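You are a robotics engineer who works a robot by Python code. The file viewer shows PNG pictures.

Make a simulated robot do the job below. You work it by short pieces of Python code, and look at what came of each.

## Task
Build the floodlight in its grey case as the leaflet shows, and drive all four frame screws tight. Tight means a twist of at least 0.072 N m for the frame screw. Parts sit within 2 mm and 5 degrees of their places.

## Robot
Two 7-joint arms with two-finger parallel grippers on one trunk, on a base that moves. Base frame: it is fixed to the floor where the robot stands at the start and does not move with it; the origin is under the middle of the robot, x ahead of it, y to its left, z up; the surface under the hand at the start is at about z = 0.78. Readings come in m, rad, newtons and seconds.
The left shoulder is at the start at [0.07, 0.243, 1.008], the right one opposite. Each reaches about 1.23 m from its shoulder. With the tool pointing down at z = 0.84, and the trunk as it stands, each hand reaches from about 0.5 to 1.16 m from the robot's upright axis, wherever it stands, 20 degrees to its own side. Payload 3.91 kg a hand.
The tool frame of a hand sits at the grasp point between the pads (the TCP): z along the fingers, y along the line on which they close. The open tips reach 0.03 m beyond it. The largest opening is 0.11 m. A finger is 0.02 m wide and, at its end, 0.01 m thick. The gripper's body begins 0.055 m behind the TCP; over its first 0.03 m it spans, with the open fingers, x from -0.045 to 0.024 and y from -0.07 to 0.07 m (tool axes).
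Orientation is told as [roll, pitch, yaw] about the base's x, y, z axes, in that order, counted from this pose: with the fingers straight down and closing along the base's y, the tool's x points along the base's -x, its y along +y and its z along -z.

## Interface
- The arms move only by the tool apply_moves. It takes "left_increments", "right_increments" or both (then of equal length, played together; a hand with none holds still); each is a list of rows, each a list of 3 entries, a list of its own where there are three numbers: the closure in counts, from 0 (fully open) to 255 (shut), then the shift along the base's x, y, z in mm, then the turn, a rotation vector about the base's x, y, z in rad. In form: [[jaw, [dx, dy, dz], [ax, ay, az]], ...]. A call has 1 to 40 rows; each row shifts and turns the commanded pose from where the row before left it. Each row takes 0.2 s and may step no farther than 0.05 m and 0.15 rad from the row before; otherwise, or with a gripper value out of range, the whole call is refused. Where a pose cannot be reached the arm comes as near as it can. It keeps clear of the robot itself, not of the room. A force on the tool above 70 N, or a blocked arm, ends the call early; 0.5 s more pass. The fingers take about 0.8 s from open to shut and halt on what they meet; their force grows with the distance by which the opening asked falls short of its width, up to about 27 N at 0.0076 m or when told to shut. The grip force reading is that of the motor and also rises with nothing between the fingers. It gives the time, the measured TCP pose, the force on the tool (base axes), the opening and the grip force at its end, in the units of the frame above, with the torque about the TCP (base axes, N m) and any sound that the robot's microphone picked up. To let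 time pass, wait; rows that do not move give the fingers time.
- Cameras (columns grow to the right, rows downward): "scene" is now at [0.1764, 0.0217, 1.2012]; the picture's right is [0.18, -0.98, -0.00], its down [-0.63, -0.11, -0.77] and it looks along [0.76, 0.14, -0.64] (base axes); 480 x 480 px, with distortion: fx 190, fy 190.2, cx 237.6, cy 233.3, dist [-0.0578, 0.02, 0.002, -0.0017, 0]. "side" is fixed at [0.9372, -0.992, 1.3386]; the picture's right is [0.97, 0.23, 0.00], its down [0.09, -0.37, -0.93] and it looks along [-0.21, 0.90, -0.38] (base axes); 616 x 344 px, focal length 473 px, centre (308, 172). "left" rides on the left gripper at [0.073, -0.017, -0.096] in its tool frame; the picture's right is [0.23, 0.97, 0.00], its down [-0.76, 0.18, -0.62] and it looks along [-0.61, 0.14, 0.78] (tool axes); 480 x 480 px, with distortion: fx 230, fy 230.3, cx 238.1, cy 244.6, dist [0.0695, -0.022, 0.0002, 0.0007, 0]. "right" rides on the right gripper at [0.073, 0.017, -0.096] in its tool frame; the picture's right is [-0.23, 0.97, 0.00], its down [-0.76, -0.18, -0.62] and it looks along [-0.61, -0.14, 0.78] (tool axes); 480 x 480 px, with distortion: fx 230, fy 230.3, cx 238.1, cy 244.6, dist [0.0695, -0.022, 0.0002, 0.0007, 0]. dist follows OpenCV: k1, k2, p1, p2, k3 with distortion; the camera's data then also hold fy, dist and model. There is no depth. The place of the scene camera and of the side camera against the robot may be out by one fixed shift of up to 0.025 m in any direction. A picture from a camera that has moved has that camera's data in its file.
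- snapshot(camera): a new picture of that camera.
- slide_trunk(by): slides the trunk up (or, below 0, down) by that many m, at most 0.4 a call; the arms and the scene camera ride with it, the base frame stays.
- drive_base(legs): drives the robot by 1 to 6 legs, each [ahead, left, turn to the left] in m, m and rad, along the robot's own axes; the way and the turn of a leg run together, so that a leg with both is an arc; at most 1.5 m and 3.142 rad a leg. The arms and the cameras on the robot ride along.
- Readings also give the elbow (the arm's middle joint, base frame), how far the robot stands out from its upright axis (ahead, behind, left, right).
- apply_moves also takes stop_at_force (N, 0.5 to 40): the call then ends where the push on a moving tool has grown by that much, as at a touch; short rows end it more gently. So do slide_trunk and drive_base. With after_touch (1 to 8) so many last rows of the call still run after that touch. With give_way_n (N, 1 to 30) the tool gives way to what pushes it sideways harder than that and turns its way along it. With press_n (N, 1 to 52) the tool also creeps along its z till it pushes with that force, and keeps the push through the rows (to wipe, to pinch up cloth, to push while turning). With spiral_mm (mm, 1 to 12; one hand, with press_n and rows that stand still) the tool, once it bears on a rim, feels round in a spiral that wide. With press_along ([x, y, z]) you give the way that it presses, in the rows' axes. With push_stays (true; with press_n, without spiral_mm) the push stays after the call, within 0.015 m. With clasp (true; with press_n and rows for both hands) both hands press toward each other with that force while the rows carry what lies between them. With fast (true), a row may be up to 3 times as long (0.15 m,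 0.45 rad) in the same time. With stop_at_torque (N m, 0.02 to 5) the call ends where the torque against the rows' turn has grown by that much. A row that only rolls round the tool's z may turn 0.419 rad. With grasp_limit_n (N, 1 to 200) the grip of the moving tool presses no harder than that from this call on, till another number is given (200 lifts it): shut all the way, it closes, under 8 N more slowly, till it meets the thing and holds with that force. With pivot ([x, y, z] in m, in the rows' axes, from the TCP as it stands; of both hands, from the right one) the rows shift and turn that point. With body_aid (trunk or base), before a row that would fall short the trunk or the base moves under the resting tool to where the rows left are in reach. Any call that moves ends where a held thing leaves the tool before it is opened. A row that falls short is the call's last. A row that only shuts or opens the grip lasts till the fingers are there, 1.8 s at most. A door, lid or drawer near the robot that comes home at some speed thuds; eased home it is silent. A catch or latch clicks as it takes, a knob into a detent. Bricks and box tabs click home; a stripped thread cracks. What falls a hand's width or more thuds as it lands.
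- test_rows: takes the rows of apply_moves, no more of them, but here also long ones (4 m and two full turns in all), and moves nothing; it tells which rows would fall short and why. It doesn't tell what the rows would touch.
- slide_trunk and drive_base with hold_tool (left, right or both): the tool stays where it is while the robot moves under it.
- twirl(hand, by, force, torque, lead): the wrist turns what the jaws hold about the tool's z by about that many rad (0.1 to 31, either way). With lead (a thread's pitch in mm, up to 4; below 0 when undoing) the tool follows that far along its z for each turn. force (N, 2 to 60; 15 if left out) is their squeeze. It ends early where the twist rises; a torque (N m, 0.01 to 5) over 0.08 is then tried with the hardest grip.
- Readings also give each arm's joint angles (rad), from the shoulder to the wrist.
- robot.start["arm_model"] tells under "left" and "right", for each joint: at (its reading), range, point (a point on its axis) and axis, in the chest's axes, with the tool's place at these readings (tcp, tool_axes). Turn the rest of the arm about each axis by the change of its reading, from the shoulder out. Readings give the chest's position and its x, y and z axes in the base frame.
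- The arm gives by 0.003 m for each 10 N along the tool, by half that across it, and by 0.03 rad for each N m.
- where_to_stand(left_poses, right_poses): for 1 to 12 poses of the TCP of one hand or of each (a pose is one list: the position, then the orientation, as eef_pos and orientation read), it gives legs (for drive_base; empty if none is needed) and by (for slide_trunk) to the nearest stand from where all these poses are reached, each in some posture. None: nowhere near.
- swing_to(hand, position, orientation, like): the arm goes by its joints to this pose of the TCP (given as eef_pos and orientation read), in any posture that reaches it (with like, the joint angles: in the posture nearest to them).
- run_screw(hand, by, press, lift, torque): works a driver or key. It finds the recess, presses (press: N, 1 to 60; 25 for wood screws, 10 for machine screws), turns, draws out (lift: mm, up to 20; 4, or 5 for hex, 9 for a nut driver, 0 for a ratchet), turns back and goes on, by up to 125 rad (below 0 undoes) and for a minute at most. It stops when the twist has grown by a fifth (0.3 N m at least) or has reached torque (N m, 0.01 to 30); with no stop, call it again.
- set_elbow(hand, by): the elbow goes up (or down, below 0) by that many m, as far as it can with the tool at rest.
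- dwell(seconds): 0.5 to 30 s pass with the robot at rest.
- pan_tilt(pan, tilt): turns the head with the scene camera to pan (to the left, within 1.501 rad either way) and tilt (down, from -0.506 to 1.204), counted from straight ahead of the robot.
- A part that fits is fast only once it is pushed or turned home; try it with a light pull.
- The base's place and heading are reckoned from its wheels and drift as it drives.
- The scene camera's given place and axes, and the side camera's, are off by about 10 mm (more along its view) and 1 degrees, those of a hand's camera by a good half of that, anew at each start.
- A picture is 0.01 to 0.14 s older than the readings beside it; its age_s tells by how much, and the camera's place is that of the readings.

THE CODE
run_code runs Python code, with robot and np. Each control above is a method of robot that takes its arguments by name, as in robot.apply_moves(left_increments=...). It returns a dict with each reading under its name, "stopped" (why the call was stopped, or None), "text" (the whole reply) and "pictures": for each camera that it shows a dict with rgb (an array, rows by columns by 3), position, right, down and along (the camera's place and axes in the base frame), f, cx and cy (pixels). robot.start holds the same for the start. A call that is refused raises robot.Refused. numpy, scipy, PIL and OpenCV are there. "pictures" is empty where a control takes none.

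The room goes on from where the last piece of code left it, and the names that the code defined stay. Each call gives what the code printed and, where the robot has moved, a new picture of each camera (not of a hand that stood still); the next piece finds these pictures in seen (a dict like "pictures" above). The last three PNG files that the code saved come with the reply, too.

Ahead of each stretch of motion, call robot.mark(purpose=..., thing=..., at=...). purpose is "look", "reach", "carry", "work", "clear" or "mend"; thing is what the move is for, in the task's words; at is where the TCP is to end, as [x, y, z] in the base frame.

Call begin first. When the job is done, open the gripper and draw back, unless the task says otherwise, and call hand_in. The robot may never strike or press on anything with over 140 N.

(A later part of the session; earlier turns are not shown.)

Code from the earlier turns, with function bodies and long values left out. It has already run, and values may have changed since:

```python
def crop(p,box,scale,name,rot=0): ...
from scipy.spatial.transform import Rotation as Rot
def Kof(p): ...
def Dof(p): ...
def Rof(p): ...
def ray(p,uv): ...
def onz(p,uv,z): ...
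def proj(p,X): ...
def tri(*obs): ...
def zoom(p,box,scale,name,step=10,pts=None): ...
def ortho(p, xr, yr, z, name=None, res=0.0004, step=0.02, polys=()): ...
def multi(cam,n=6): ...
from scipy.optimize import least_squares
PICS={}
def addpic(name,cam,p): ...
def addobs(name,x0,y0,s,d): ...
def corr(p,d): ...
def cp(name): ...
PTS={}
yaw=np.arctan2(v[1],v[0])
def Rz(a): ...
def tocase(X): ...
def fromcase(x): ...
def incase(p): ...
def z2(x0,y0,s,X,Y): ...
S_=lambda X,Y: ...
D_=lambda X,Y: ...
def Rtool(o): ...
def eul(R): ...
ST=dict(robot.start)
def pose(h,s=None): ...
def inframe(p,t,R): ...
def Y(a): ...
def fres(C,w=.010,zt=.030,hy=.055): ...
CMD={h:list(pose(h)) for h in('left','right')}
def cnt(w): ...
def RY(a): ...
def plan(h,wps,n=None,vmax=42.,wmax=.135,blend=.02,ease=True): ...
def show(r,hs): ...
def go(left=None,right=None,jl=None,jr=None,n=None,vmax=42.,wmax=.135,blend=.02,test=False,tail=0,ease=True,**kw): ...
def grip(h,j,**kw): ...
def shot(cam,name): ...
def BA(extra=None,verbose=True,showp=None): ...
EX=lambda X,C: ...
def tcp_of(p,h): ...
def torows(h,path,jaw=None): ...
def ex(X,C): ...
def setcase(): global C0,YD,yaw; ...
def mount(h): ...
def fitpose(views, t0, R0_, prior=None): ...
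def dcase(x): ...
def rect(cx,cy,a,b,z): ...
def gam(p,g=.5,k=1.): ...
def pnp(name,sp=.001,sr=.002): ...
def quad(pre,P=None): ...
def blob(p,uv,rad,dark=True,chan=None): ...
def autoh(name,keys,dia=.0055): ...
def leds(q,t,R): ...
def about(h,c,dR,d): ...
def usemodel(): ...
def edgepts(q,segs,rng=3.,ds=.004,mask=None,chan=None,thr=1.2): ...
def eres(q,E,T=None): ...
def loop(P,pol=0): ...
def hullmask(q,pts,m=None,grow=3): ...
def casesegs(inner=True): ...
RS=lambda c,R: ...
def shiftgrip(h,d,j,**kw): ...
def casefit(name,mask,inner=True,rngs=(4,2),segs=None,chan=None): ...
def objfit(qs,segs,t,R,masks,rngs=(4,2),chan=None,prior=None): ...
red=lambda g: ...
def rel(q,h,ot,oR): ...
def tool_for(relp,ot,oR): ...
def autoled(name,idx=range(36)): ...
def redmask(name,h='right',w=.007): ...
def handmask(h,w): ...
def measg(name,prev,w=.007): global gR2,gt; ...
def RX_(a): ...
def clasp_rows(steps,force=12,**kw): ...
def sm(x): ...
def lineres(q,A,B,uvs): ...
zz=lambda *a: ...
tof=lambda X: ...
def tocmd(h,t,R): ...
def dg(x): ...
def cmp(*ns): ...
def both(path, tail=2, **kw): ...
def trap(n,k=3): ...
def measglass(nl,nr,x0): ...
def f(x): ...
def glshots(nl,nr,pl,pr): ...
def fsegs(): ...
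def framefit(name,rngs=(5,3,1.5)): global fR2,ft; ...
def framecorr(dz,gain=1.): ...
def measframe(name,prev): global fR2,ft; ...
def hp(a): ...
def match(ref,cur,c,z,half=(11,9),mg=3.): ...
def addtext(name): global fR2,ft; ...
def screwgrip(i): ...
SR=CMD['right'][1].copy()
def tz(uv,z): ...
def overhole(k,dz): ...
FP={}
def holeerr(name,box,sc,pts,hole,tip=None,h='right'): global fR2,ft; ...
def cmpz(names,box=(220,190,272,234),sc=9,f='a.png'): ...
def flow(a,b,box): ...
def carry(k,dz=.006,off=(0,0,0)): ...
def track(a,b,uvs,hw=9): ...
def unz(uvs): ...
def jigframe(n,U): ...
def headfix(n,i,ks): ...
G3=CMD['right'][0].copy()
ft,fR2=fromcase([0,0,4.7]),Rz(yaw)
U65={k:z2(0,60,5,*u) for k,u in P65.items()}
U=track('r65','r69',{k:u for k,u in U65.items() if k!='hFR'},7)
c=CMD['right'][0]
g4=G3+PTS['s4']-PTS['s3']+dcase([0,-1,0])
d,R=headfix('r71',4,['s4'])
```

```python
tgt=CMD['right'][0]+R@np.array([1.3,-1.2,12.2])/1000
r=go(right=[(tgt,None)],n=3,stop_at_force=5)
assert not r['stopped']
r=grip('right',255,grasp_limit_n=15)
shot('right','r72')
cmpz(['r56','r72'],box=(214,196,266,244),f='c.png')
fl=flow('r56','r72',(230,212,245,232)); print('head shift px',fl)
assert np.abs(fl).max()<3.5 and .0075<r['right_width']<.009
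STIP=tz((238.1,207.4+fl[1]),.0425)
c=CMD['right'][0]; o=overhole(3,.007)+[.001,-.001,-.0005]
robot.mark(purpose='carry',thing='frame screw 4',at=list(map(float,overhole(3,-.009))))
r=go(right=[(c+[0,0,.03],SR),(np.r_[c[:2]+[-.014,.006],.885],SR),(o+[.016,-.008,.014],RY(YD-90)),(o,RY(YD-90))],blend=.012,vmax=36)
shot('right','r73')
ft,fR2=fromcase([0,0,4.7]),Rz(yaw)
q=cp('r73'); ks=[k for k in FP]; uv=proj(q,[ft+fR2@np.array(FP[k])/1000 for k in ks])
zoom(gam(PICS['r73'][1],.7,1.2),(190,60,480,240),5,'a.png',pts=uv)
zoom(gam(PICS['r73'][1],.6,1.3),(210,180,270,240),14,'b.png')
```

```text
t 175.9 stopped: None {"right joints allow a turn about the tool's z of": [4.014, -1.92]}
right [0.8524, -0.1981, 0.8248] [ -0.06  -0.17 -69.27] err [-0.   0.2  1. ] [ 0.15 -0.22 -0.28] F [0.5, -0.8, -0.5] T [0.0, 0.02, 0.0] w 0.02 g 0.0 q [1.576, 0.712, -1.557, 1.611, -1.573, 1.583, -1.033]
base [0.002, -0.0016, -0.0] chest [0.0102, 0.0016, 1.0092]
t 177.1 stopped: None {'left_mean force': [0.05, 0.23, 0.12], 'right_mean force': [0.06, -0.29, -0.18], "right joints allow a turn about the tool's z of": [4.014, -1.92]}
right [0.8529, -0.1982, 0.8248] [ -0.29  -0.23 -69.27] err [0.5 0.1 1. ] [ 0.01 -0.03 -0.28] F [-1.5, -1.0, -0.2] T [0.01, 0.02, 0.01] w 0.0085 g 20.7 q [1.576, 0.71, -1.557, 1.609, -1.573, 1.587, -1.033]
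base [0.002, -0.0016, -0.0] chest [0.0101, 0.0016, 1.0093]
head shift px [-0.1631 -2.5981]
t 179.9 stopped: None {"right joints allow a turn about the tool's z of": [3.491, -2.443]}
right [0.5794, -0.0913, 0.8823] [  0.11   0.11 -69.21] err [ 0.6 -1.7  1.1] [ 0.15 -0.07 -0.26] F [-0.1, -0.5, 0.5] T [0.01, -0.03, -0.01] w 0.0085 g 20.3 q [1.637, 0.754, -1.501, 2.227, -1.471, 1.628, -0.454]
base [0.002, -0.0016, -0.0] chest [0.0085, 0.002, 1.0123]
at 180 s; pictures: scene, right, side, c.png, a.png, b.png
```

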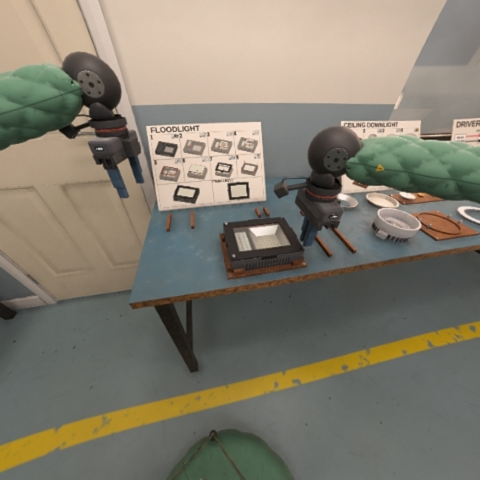

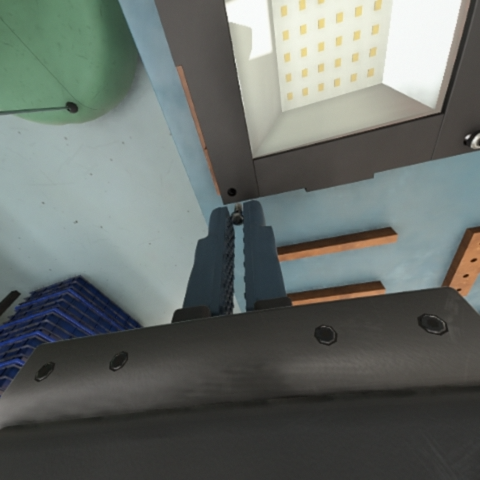

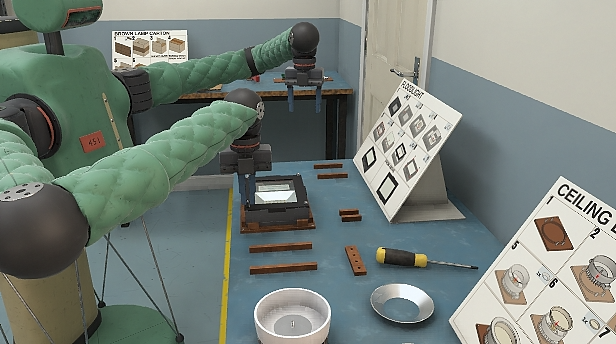

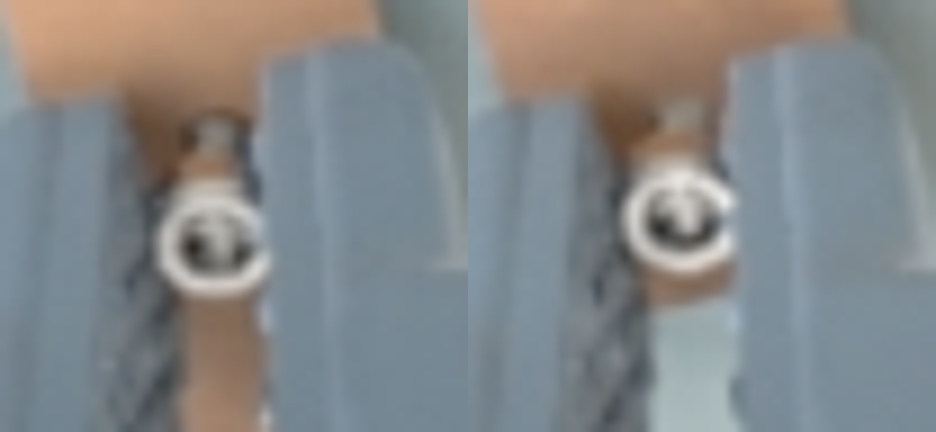

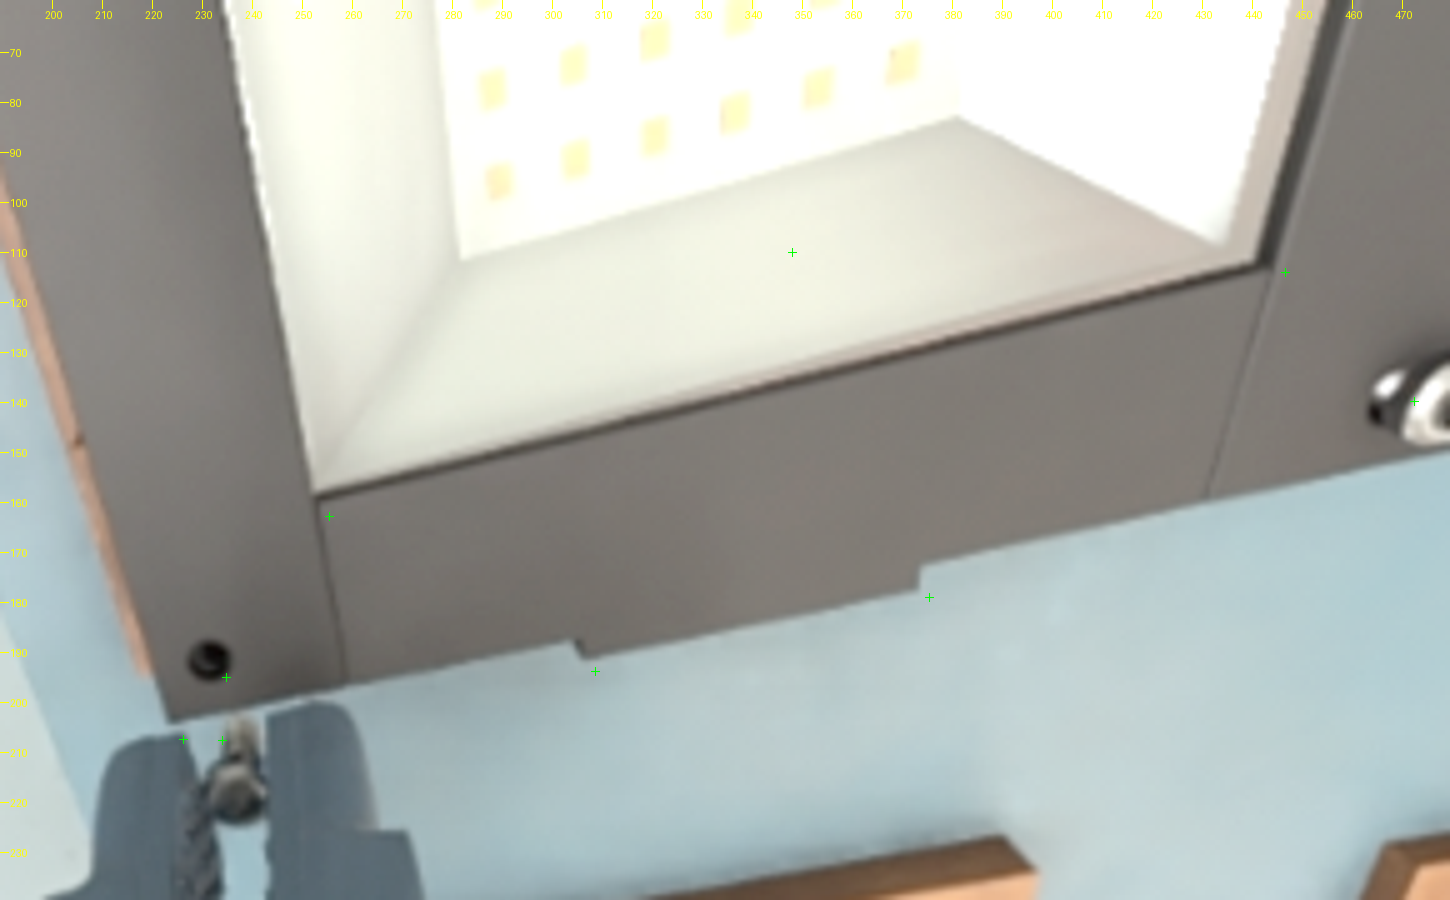

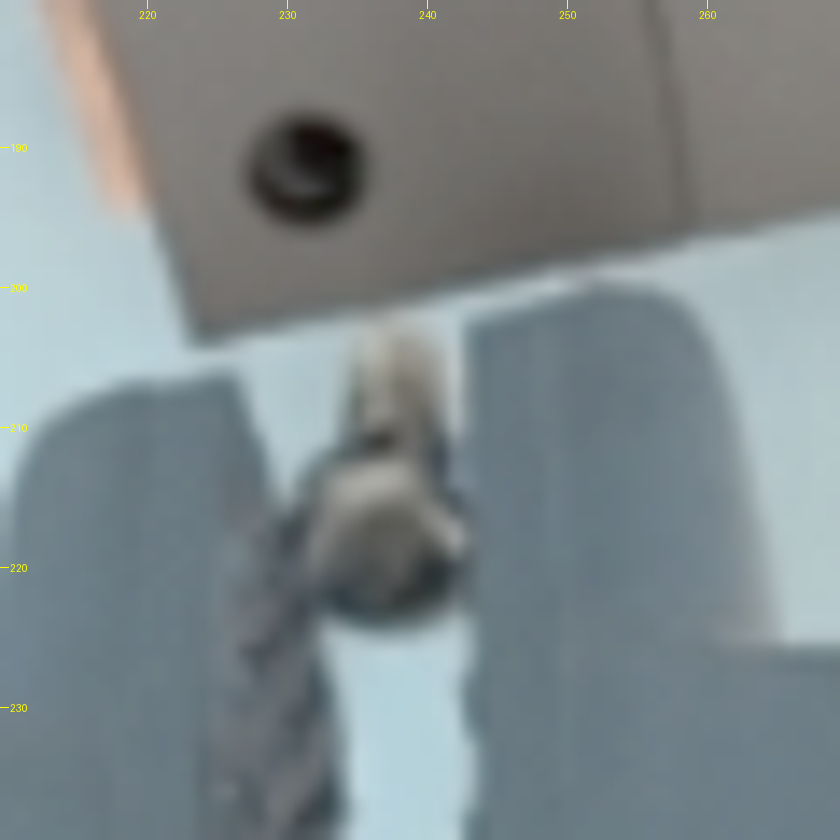

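```python
STIP=tz((237.8,204.9),.0445); print(STIP)
P73={'hNR':(209,660),'wNR':(315,498),'wFR':(1273,268),'sFR':(918,589),'sNR':(583,660),'oNR':(168,724)}
U73={k:z2(190,60,5,*u) for k,u in P73.items()}
e=holeerr('r73',(190,60),5,P73,'hNR')
mv=np.array([.3,0,2.5])-e; print(mv)
r=go(right=[(CMD['right'][0]+dcase(mv),None)],n=3,stop_at_force=3)
shot('right','r74'); U=track('r73','r74',{k:u for k,u in U73.items() if k not in('hNR','oNR')},7); print(list(U))
e=holeerr('r74',(0,0),1,unz(U),'hNR'); print(proj(cp('r74'),[ft+fR2@np.array(FP['hNR'])/1000]))
cmpz(['r73','r74'],box=(210,180,270,240),sc=11)
```

```text
[ 0.0008 -0.0003  0.0445]
fit rms px 0.2786368032827879
frame [-0.1598  1.6111  4.4295] [-0.0131 -0.0636 -0.8382] tip-hole [ 2.3609 -7.9252  4.5673]
[-2.0609  7.9252 -2.0673]
t 180.8 stopped: None {"right joints allow a turn about the tool's z of": [3.491, -2.443]}
right [0.5741, -0.0848, 0.8808] [  0.     0.11 -69.21] err [ 0.1 -1.9  1.6] [ 0.11  0.04 -0.26] F [-0.5, 0.6, -0.2] T [-0.02, 0.01, 0.01] w 0.0085 g 20.1 q [1.634, 0.742, -1.503, 2.234, -1.475, 1.627, -0.435]
base [0.002, -0.0016, -0.0] chest [0.0085, 0.0022, 1.0123]
['wNR', 'wFR', 'sFR', 'sNR']
fit rms px 0.2789085611848947
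frame [0.5311 2.0724 3.984 ] [-0.0322 -0.091  -0.7473] tip-hole [-0.1965  0.5262  1.8861]
[[238.2709 204.1504]]
at 181 s; pictures: scene, right, side, a.png
```

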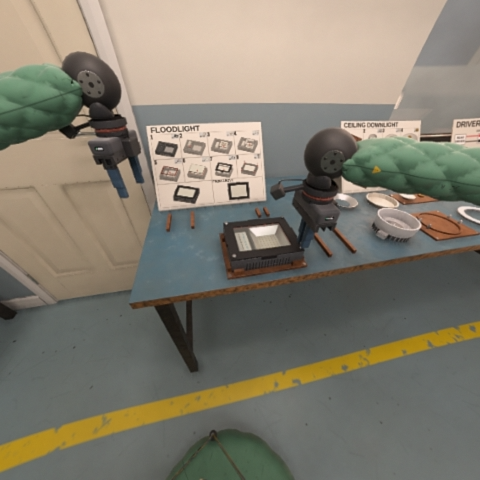

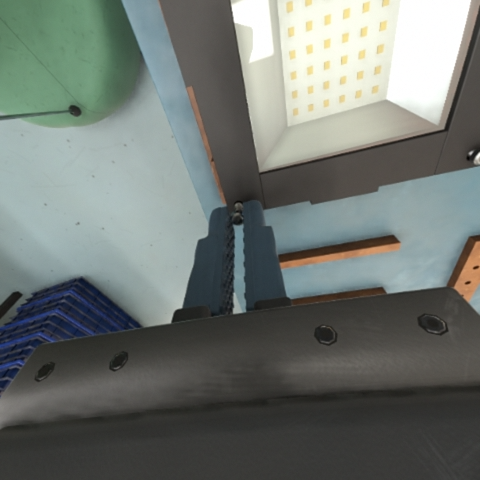

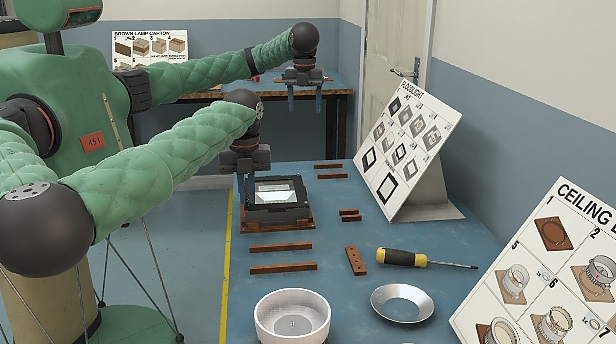

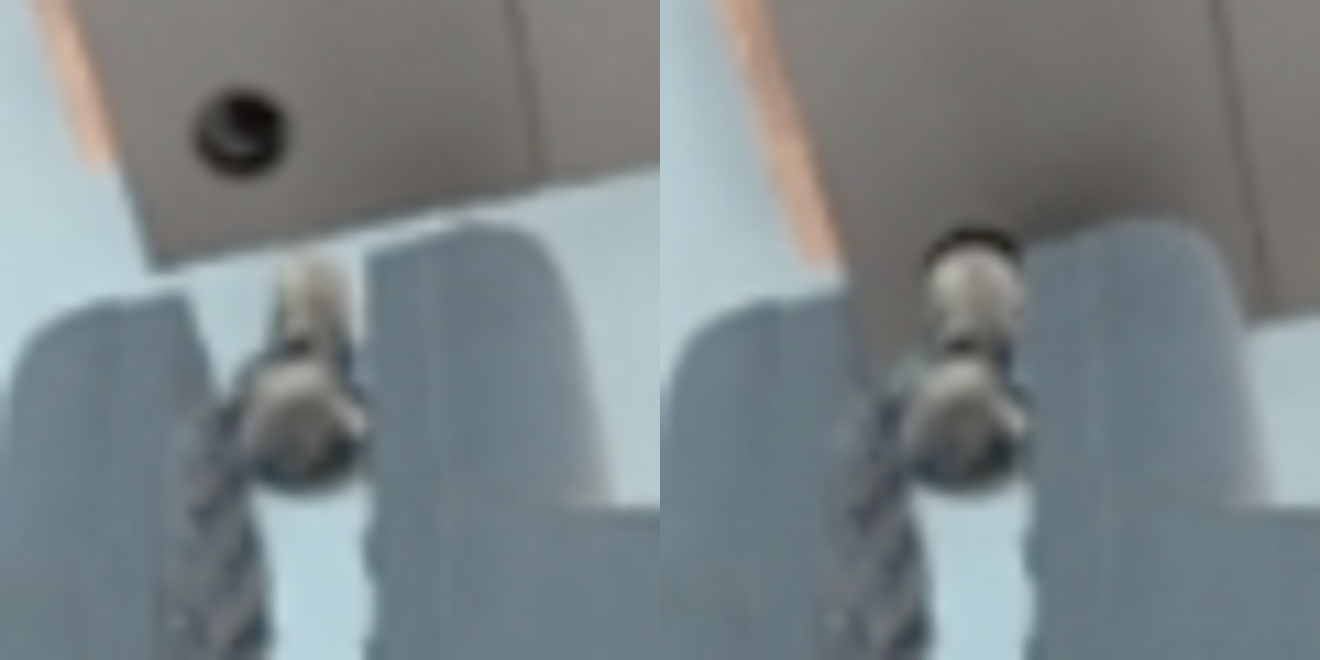

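```python
c=CMD['right'][0]
r=go(right=[(c+dcase([0.2,-0.3,-1.5]),None),(c+dcase([0.6,-0.4,-6]),None),(c+dcase([0.6,-0.4,-12.3]),None)],n=7,ease=False,blend=0,tail=1,stop_at_force=4)
shot('right','r75'); U=track('r73','r75',{k:u for k,u in U73.items() if k not in('hNR','oNR')},7); print(list(U))
e=holeerr('r75',(0,0),1,unz(U),'hNR'); print(proj(cp('r75'),[ft+fR2@np.array(FP['hNR'])/1000]))
cmpz(['r74','r75'],box=(210,180,270,240),sc=11)
```

```text
t 182.5 stopped: stopped in row 6 (right hand): the force on the tool changed by as much as was asked; the commanded pose now lies on the row's line, as far along as the tool got {"right joints allow a turn about the tool's z of": [3.491, -2.443], 'stopped in row 6 (right hand)': "the force on the tool changed by as much as was asked; the commanded pose now lies on the row's line, as far along as the tool got"}
right [0.5758, -0.0827, 0.8729] [  0.     0.11 -69.21] err [0. 0. 0.] [0. 0. 0.] F [0.1, -0.1, 0.8] T [-0.01, 0.01, -0.03] w 0.0085 g 19.9 q [1.63, 0.742, -1.513, 2.234, -1.484, 1.616, -0.438]
base [0.002, -0.0016, -0.0] chest [0.0085, 0.0022, 1.0126]
['wNR', 'wFR', 'sFR', 'sNR']
fit rms px 0.28729992263848103
frame [0.7491 0.4594 5.1806] [-0.0739 -0.0694 -0.6856] tip-hole [ 0.4569  0.8956 -4.8785]
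[[237.374  209.9298]]
at 182 s; pictures: scene, right, side, a.png
```

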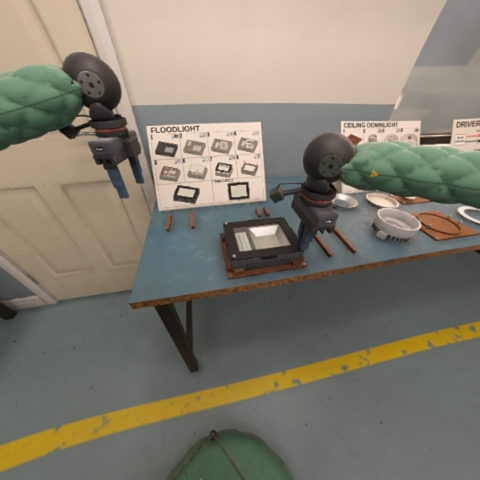

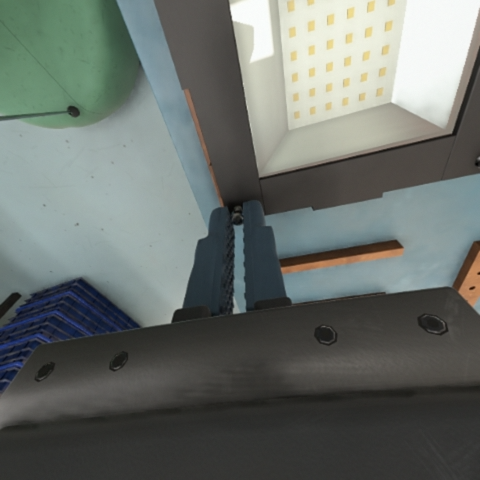

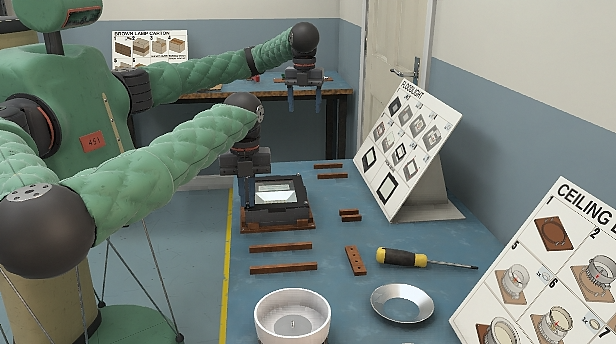

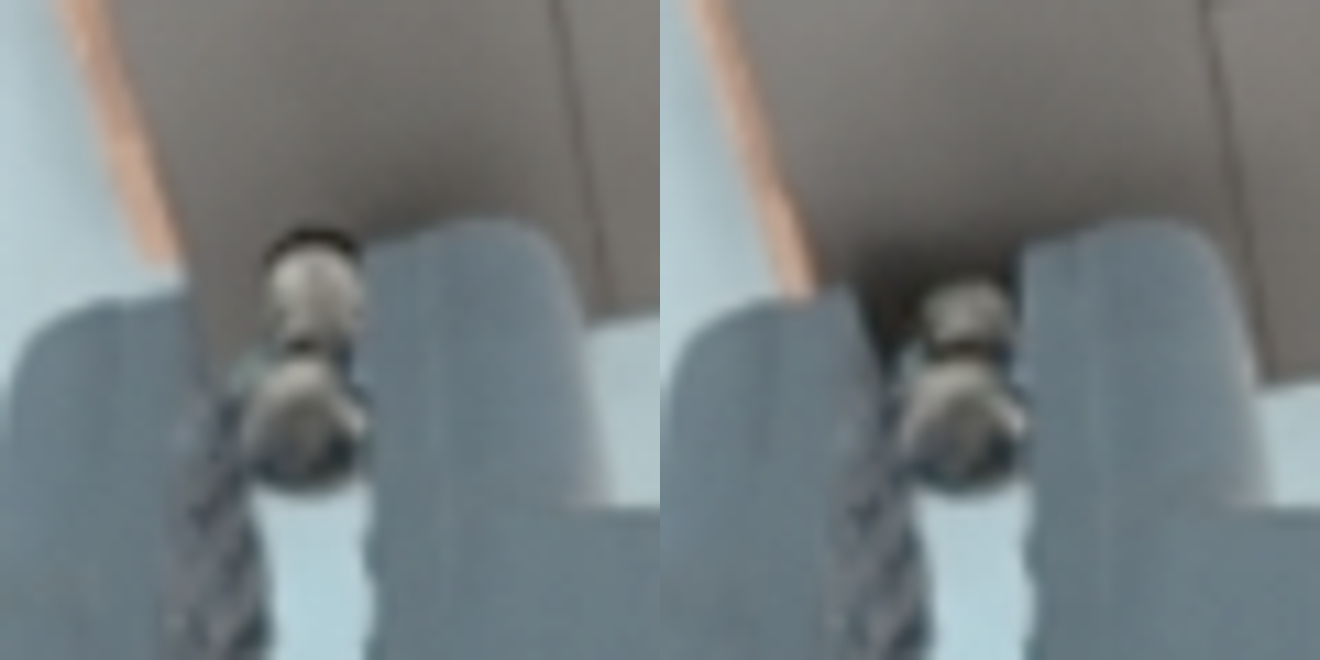

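```python
c=CMD['right'][0]
r=go(right=[(c+dcase([0,-1.4,0]),None),(c+dcase([0,-1.4,-5.5]),None)],n=6,ease=False,blend=0,tail=1,stop_at_force=5)
shot('right','r76'); U=track('r73','r76',{k:u for k,u in U73.items() if k not in('hNR','oNR')},7); print(list(U))
e=holeerr('r76',(0,0),1,unz(U),'hNR'); print(proj(cp('r76'),[ft+fR2@np.array(FP['hNR'])/1000]))
cmpz(['r75','r76'],box=(210,180,270,240),sc=11)
```

```text
t 184.5 stopped: stopped in row 7 (right hand): the force on the tool changed by as much as was asked; the commanded pose now lies on the row's line, as far along as the tool got {"right joints allow a turn about the tool's z of": [3.491, -2.443], 'stopped in row 7 (right hand)': "the force on the tool changed by as much as was asked; the commanded pose now lies on the row's line, as far along as the tool got"}
right [0.5762, -0.086, 0.8667] [  0.11   0.   -69.21] err [0. 0. 0.] [0. 0. 0.] F [1.9, -1.4, -0.6] T [-0.04, -0.04, 0.01] w 0.0085 g 20.1 q [1.621, 0.744, -1.518, 2.236, -1.497, 1.613, -0.438]
base [0.002, -0.0016, -0.0] chest [0.0088, 0.002, 1.0126]
['wNR', 'wFR', 'sFR', 'sNR']
fit rms px 0.3263248155849742
frame [-0.4403  0.1211  4.6116] [-0.1256 -0.05   -0.6894] tip-hole [  0.8641   0.127  -11.031 ]
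[[236.418  213.9754]]
at 185 s; pictures: scene, right, side, a.png
```

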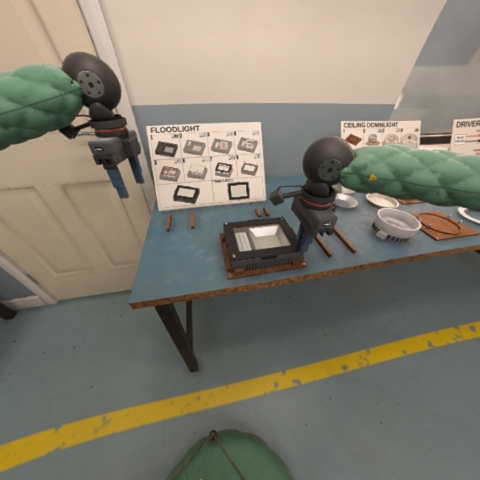

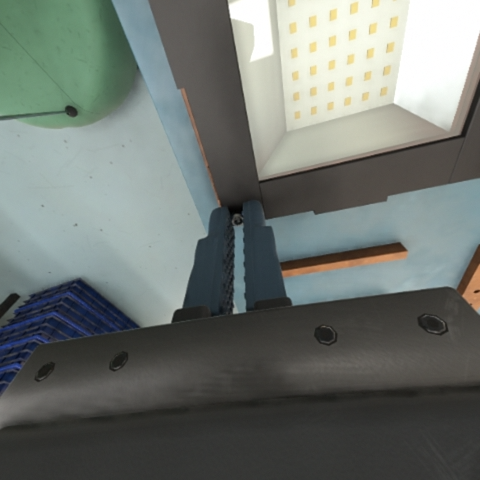

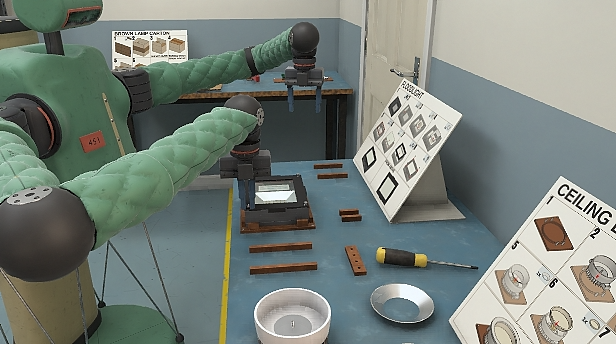

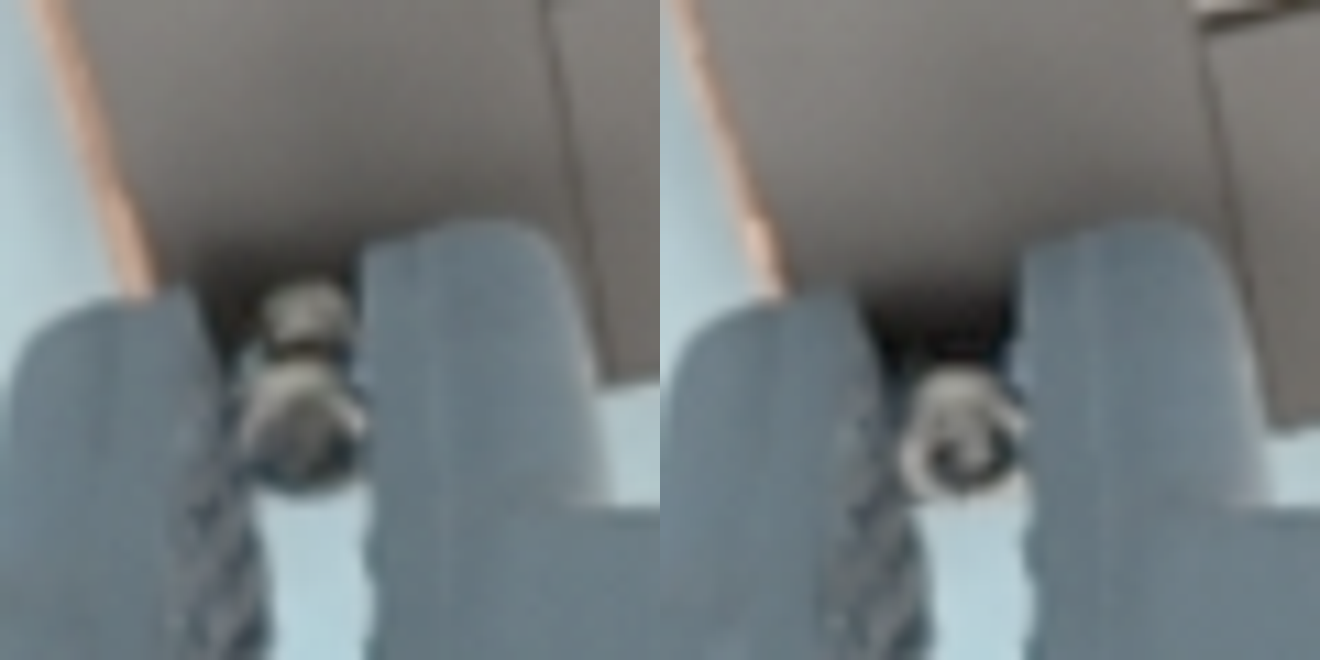

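```python
c=CMD['right'][0]
robot.mark(purpose='clear',thing='frame screw 4',at=list(map(float,c+[0,0,.02])))
r=grip('right',cnt(22),grasp_limit_n=200)
shot('right','r77'); cmpz(['r76','r77'],box=(210,190,270,250),sc=9,f='a.png')
shot('side','d11'); zoom(PICS['d11'][1],(365,235,490,285),11,'b.png')
for n in PICS:
    if PICS[n][0] in('left','right'):
        uv=proj(cp(n),[[.883,-.155,.79],[1.09,-.145,.785]]); q=cp(n)
        if np.all((uv>0)&(uv<480)) and np.dot(np.array([1,-.15,.79])-q['position'],q['along'])>0: print(n,uv.round(0).tolist(),np.round(q['position'],2))
```

```text
t 185.1 stopped: None {'left_mean force': [-0.07, 0.13, -0.37], 'right_mean force': [0.6, -0.47, 0.12], "right joints allow a turn about the tool's z of": [3.491, -2.443]}
right [0.5762, -0.0863, 0.8663] [  0.     0.   -69.21] err [ 0.  -0.3 -0.4] [-0.04  0.11  0.  ] F [0.5, 0.2, -0.1] T [0.02, 0.01, -0.03] w 0.0222 g 0.4 q [1.621, 0.744, -1.52, 2.234, -1.497, 1.613, -0.438]
base [0.002, -0.0016, -0.0] chest [0.0085, 0.0021, 1.0126]
right0 [[276.0, 255.0], [290.0, 309.0]] [ 0.54 -0.16  1.17]
r1 [[227.0, 270.0], [377.0, 302.0]] [0.83 0.03 0.98]
r2 [[219.0, 314.0], [398.0, 342.0]] [0.83 0.03 0.92]
r3 [[190.0, 287.0], [373.0, 325.0]] [0.86 0.02 0.93]
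r4 [[178.0, 310.0], [379.0, 346.0]] [0.87 0.02 0.91]
l9 [[168.0, 422.0], [244.0, 436.0]] [0.62 0.44 0.95]
l10 [[167.0, 430.0], [245.0, 441.0]] [0.61 0.44 0.93]
r27 [[283.0, 411.0], [402.0, 418.0]] [0.73 0.28 0.94]
l11 [[168.0, 442.0], [248.0, 452.0]] [0.62 0.44 0.91]
r28 [[286.0, 430.0], [408.0, 436.0]] [0.72 0.29 0.91]
l12 [[165.0, 445.0], [247.0, 456.0]] [0.62 0.43 0.91]
r29 [[287.0, 427.0], [408.0, 433.0]] [0.72 0.29 0.92]
l13 [[167.0, 438.0], [247.0, 449.0]] [0.62 0.43 0.92]
r30 [[284.0, 419.0], [402.0, 425.0]] [0.72 0.29 0.93]
l14 [[305.0, 362.0], [382.0, 384.0]] [0.55 0.13 0.96]
l15 [[162.0, 395.0], [231.0, 412.0]] [0.55 0.34 0.93]
r32 [[262.0, 397.0], [378.0, 418.0]] [0.7  0.19 0.96]
l16 [[160.0, 417.0], [233.0, 434.0]] [0.56 0.33 0.9 ]
r33 [[264.0, 421.0], [388.0, 444.0]] [0.7  0.2  0.92]
l17 [[160.0, 422.0], [235.0, 439.0]] [0.56 0.33 0.9 ]
r34 [[265.0, 417.0], [387.0, 439.0]] [0.7  0.2  0.92]
l18 [[162.0, 413.0], [235.0, 429.0]] [0.56 0.32 0.92]
r35 [[264.0, 408.0], [382.0, 426.0]] [0.7  0.2  0.93]
l19 [[224.0, 391.0], [294.0, 411.0]] [0.55 0.25 0.95]
r36 [[337.0, 359.0], [471.0, 378.0]] [0.67 0.11 0.96]
l20 [[299.0, 381.0], [376.0, 402.0]] [0.53 0.16 0.95]
l21 [[300.0, 382.0], [377.0, 402.0]] [0.53 0.16 0.94]
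l22 [[301.0, 379.0], [378.0, 398.0]] [0.53 0.16 0.94]
l23 [[300.0, 377.0], [376.0, 396.0]] [0.53 0.17 0.94]
l24 [[292.0, 434.0], [360.0, 448.0]] [0.44 0.27 0.93]
l25 [[296.0, 454.0], [366.0, 466.0]] [0.44 0.27 0.9 ]
l26 [[297.0, 458.0], [368.0, 469.0]] [0.44 0.27 0.9 ]
l27 [[287.0, 412.0], [353.0, 429.0]] [0.45 0.26 0.97]
l28 [[359.0, 370.0], [436.0, 397.0]] [0.51 0.05 0.96]
l29 [[362.0, 375.0], [440.0, 401.0]] [0.51 0.05 0.95]
l30 [[362.0, 375.0], [441.0, 402.0]] [0.51 0.05 0.95]
l31 [[365.0, 380.0], [445.0, 406.0]] [0.51 0.05 0.95]
l32 [[337.0, 348.0], [410.0, 375.0]] [0.51 0.08 1.01]
at 185 s; pictures: scene, right, side, a.png, b.png
```

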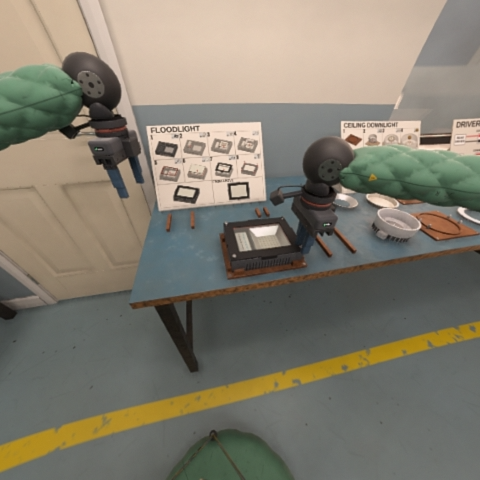

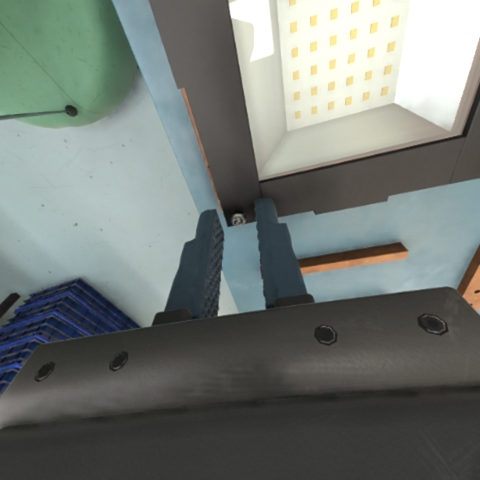

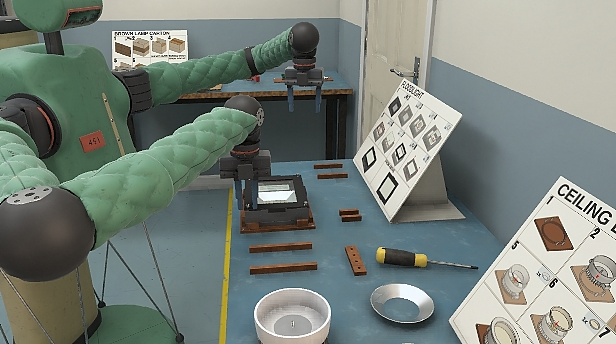

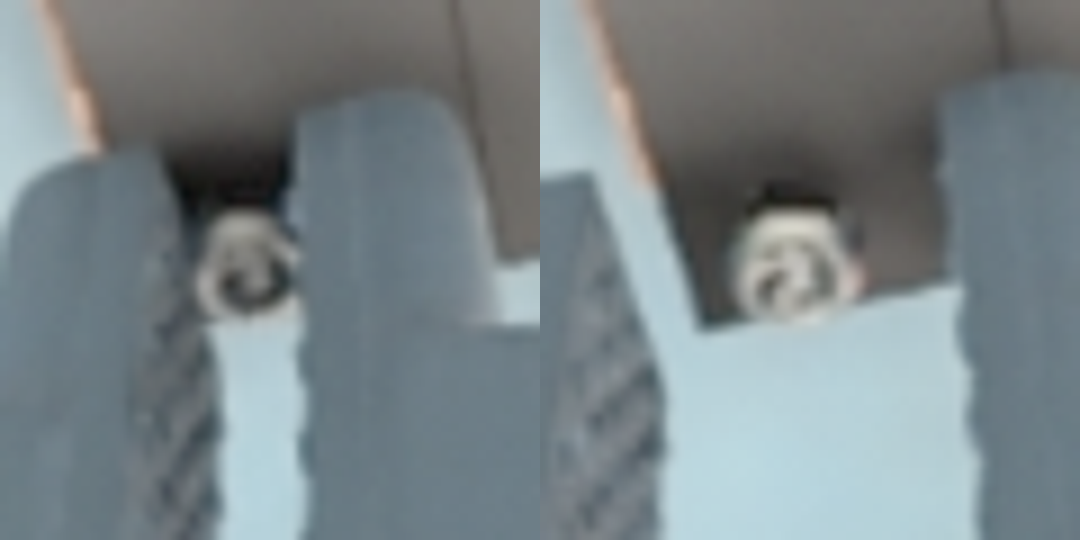

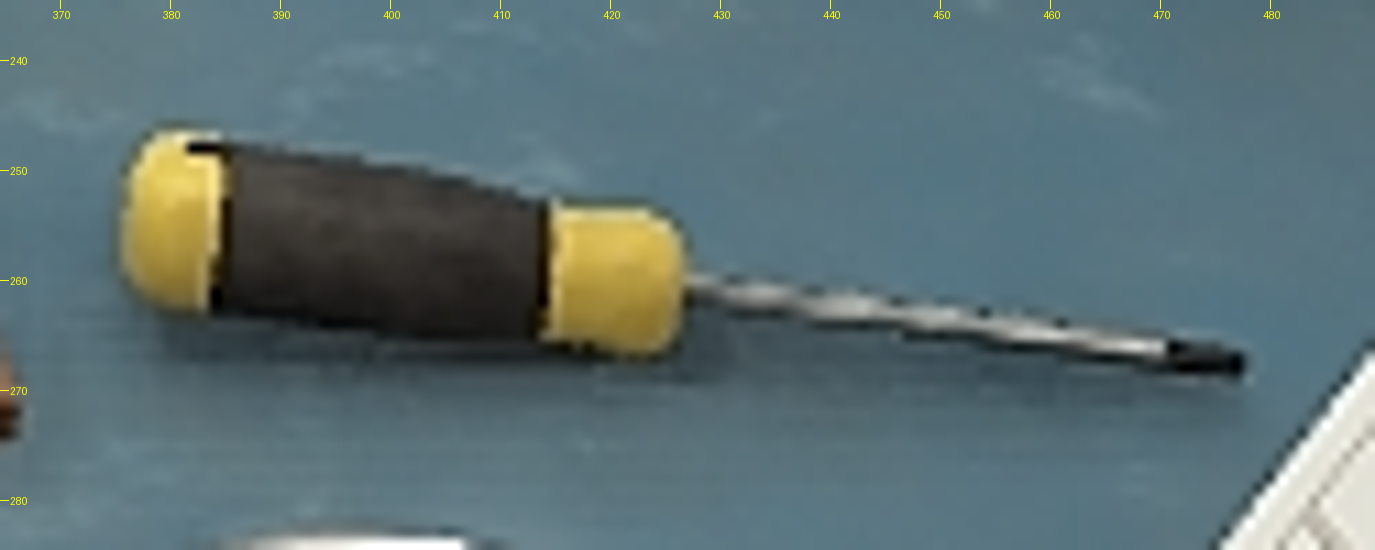

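```python
zoom(PICS['r1'][1],(210,240,400,320),7,'a.png')
zoom(PICS['r41'][1],(260,120,480,270),6,'b.png')
zoom(PICS['right0'][1],(250,235,320,325),10,'c.png')
```

```text
at 185 s; pictures: a.png, b.png, c.png
```

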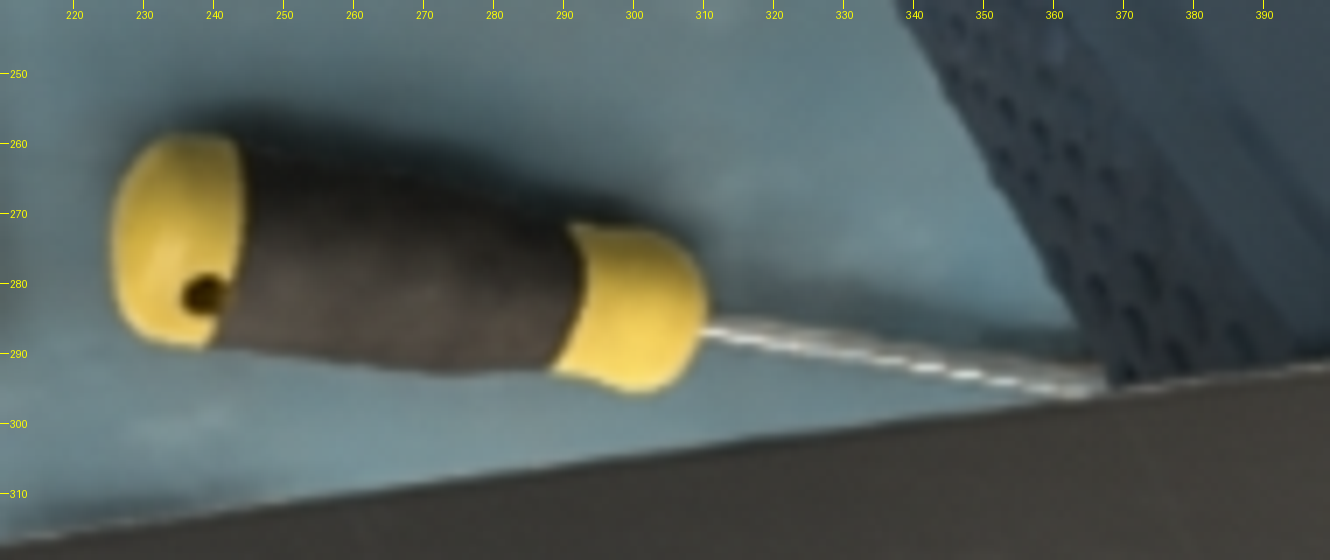

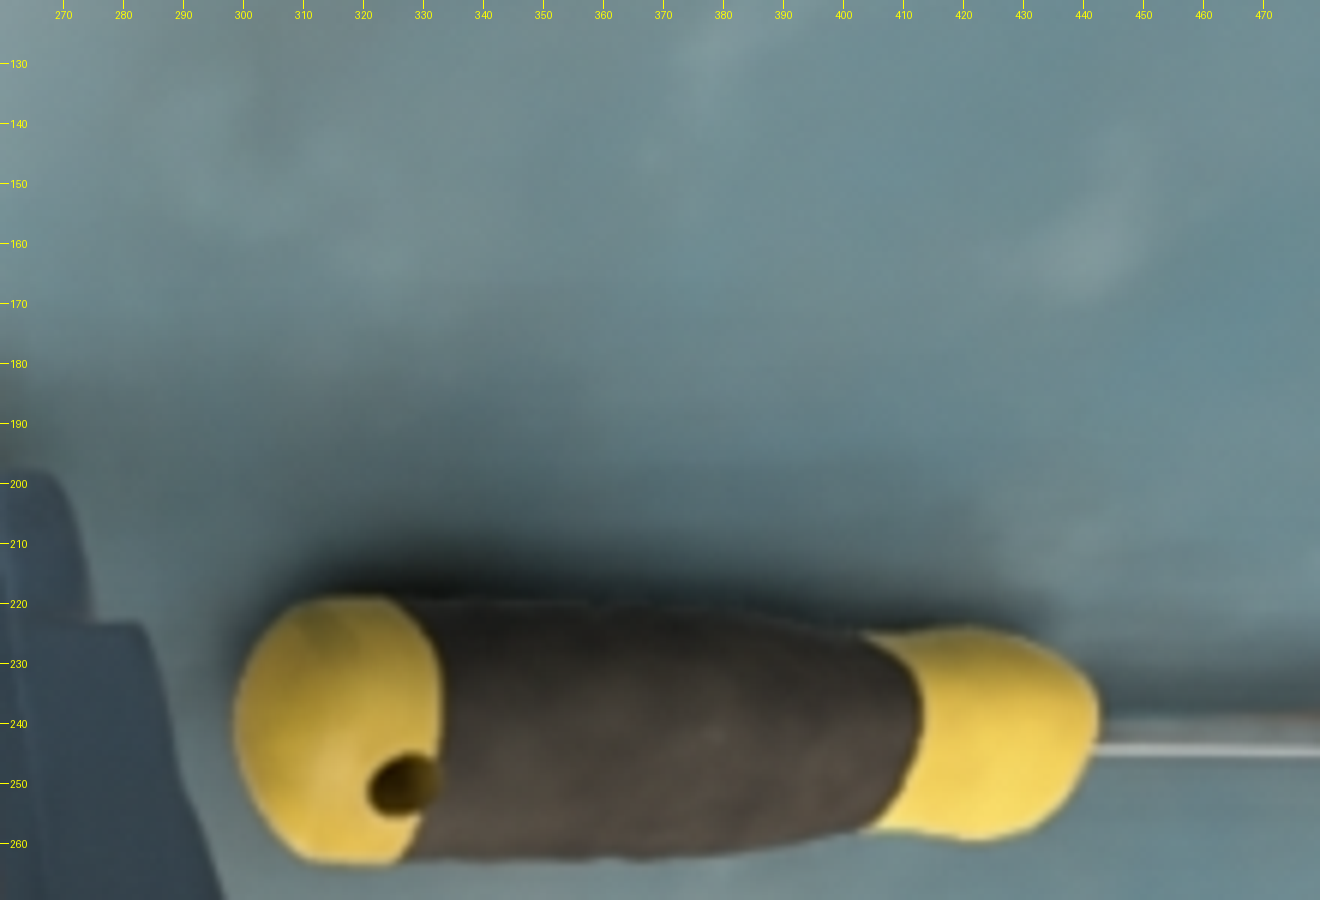

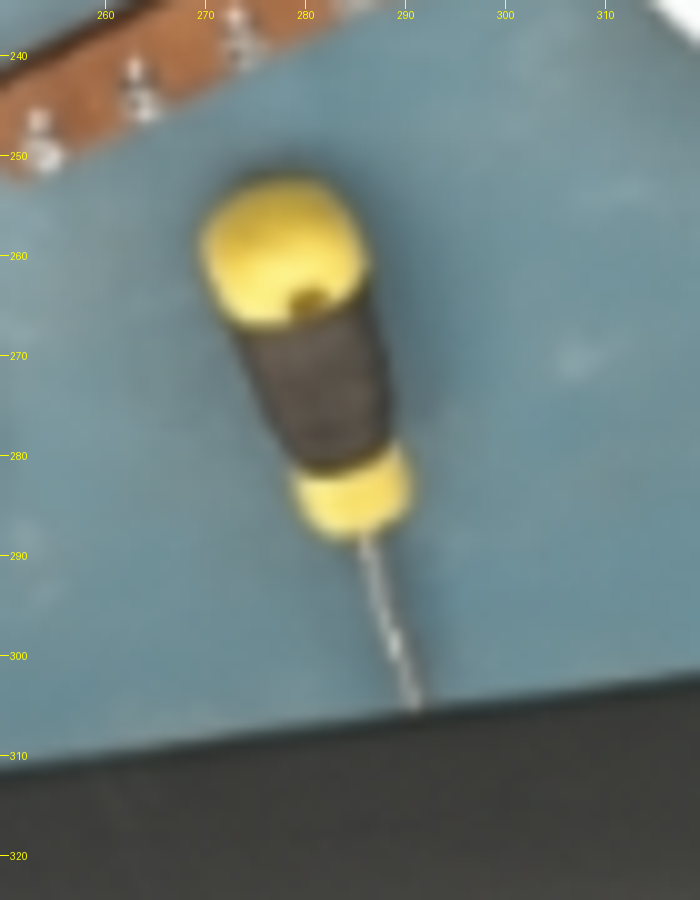

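```python
V={'r1':((210,240,7),dict(A=(221,242),B=(560,297)),[(720,327),(1080,388)]),
'r41':((260,120,6),dict(A=(395,730),B=(865,731)),[(1110,736),(1310,739)]),
'right0':((250,235,10),dict(),[(367,545),(415,705),(299,290),(347,462)]),
'd11':((365,235,11),dict(A=(216,226),B=(550,272)),[(700,288),(1240,364)])}
def axis(x): return np.array([np.cos(x[3])*np.cos(x[4]),np.sin(x[3])*np.cos(x[4]),np.sin(x[4])])
def f(x):
    a=axis(x); A=x[:3]; res=[]
    for n,(b,pt,ln) in V.items():
        q=cp(n)
        for k,u in pt.items(): res+=list(proj(q,[A+(x[5]*a if k=='B' else 0)])[0]-z2(*b,*u))
        for u in ln:
            o,d=ray(q,z2(*b,*u)); nn=np.cross(d,a); res.append((A-o)@nn/np.linalg.norm(nn)/np.linalg.norm(A-o)*q['f'])
    return np.array(res)
s=least_squares(f,[.9,-.155,.792,.05,0,.06],x_scale=.001); print(s.x,np.degrees(s.x[3:5]),s.fun.round(1))
SA=s.x[:3]; Sa=axis(s.x)
def along(n,b,u):
    o,d=ray(cp(n),z2(*b,*u)); t=np.linalg.lstsq(np.c_[Sa,-d],o-SA,rcond=None)[0]; return round(t[0]*1000,1),round(np.linalg.norm(SA+t[0]*Sa-o-t[1]*d)*1000,1)
for u in [(122,215),(688,287),(1248,365),(1165,352)]: print('side',u,along('d11',(365,235,11),u))
for u in [(110,235),(708,322)]: print('r1',u,along('r1',(210,240,7),u))
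for u in [(234,725),(300,602),(305,856),(350,594),(350,864),(500,598),(500,860),(650,605),(650,860),(750,614),(750,851),(862,632),(868,830),(970,627),(980,840),(1200,718),(1200,757)]: print(u,along('r41',(260,120,6),u))
```

```text
[ 0.901  -0.152   0.7935  0.0704 -0.0607  0.0625] [ 4.0332 -3.4751] [ 0.7 -0.1  1.   0.2 -0.4 -0.3 -0.5 -0.2 -0.8  0.6  0.3  0.2 -0.6 -0.4 -0.2 -0.2  0.3 -0.5  0.5 -0.3  0.1  0.1]
side (122, 215) (np.float64(-18.2), np.float64(1.5))
side (688, 287) (np.float64(86.9), np.float64(0.0))
side (1248, 365) (np.float64(188.1), np.float64(0.2))
side (1165, 352) (np.float64(173.3), np.float64(0.4))
r1 (110, 235) (np.float64(-19.6), np.float64(2.0))
r1 (708, 322) (np.float64(89.9), np.float64(0.1))
(234, 725) (np.float64(-20.9), np.float64(0.2))
(300, 602) (np.float64(-13.1), np.float64(16.1))
(305, 856) (np.float64(-11.8), np.float64(16.6))
(350, 594) (np.float64(-6.7), np.float64(17.2))
(350, 864) (np.float64(-6.0), np.float64(17.5))
(500, 598) (np.float64(13.0), np.float64(17.1))
(500, 860) (np.float64(13.8), np.float64(16.9))
(650, 605) (np.float64(32.8), np.float64(16.5))
(650, 860) (np.float64(33.7), np.float64(16.7))
(750, 614) (np.float64(46.2), np.float64(15.5))
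(750, 851) (np.float64(47.1), np.float64(15.4))
(862, 632) (np.float64(61.5), np.float64(13.4))
(868, 830) (np.float64(63.2), np.float64(12.5))
(970, 627) (np.float64(75.7), np.float64(14.3))
(980, 840) (np.float64(78.1), np.float64(13.6))
(1200, 718) (np.float64(108.5), np.float64(2.8))
(1200, 757) (np.float64(108.7), np.float64(2.4))
at 185 s; pictures: none, as the robot has not moved
```

```python
Ry=lambda a:Rot.from_rotvec([0,a,0]).as_matrix()
BUTT=SA-Sa*.0185
RP=Rz(np.radians(4))@Ry(np.radians(3.5))@RY(0); print(RP[:,0],-Sa)
PG=BUTT+Sa*.086-RP@[-.0012,-.0004,.0215]; print(PG)
def RH(psi): return Rz(np.radians(psi-180))@Ry(np.pi/2)@RY(0)
print(RH(90))
print(ST['text'])
def testpath(h,wps,start=None):
    P=[CMD[h]]+wps; rows=[[100,list((P[i+1][0]-P[i][0])*1000),list(Rot.from_matrix(P[i+1][1]@P[i][1].T).as_rotvec())] for i in range(len(wps))]
    return robot.test_rows(**{h+'_increments':rows})
for HP in ([.76,-.07,.975],[.80,-.10,.975],[.70,-.10,.975]):
  for psi in (60,90,110,130):
    t=testpath('right',[(PG+[0,0,.1],RP),(PG,RP),(PG+[0,0,.08],RP),(np.array(HP),RH(psi))]); print(HP,psi,t['text'][:300])
print(t)
```

```text
[-0.9957 -0.0696  0.061 ] [-0.9957 -0.0702  0.0606]
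[ 0.9682 -0.1469  0.8109]
[[-0.  1. -0.]
 [ 0.  0.  1.]
 [ 1.  0. -0.]]
time: 185.1
left_eef_pos: [0.5995, 0.3619, 0.9794]
left_orientation: [0.0, 0.0, -1.482]
left_ft_force: [-0.7, -0.1, -0.3]
left_mean force: [-0.07, 0.13, -0.37]
left_ft_torque: [-0.04, 0.01, -0.02]
left_width: 0.0708
left_grasp_force: 0.1
left_joint angles: [1.614, 1.213, -1.272, 2.161, 1.768, -1.838, -0.508]
left_elbow: [0.2928, 0.7357, 1.0365]
right_eef_pos: [0.5762, -0.0863, 0.8663]
right_orientation: [0.0, 0.0, -1.208]
right_ft_force: [0.5, 0.2, -0.1]
right_mean force: [0.6, -0.47, 0.12]
right_ft_torque: [0.02, 0.01, -0.03]
right_width: 0.0222
right_grasp_force: 0.4
right_joint angles: [1.621, 0.744, -1.52, 2.234, -1.497, 1.613, -0.438]
right_elbow: [0.4905, -0.5805, 1.0372]
right joints allow a turn about the tool's z of: [3.491, -2.443]
trunk travel left (down, up): [-0.458, 0.482]
robot x, y, heading: [0.002, -0.0016, -0.0]
stands out: [0.661, 0.27, 0.827, 0.659]
chest position: [0.0085, 0.0021, 1.0126]
chest axes: [[1.0, 0.0, -0.0082], [0.0, 1.0, -0.0017], [0.0082, 0.0017, 1.0]]
head pan, tilt: [0.182, 0.684]
[0.76, -0.07, 0.975] 60 every row is in reach
[0.76, -0.07, 0.975] 90 every row is in reach
[0.76, -0.07, 0.975] 110 every row is in reach
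[0.76, -0.07, 0.975] 130 every row is in reach
[0.8, -0.1, 0.975] 60 every row is in reach
[0.8, -0.1, 0.975] 90 every row is in reach
[0.8, -0.1, 0.975] 110 every row is in reach
[0.8, -0.1, 0.975] 130 every row is in reach
[0.7, -0.1, 0.975] 60 every row is in reach
[0.7, -0.1, 0.975] 90 every row is in reach
[0.7, -0.1, 0.975] 110 every row is in reach
[0.7, -0.1, 0.975] 130 every row is in reach
{'stopped': None, 'text': 'every row is in reach', 'every row is in reach': '', 'pictures': {}}
at 185 s; pictures: scene, side
```

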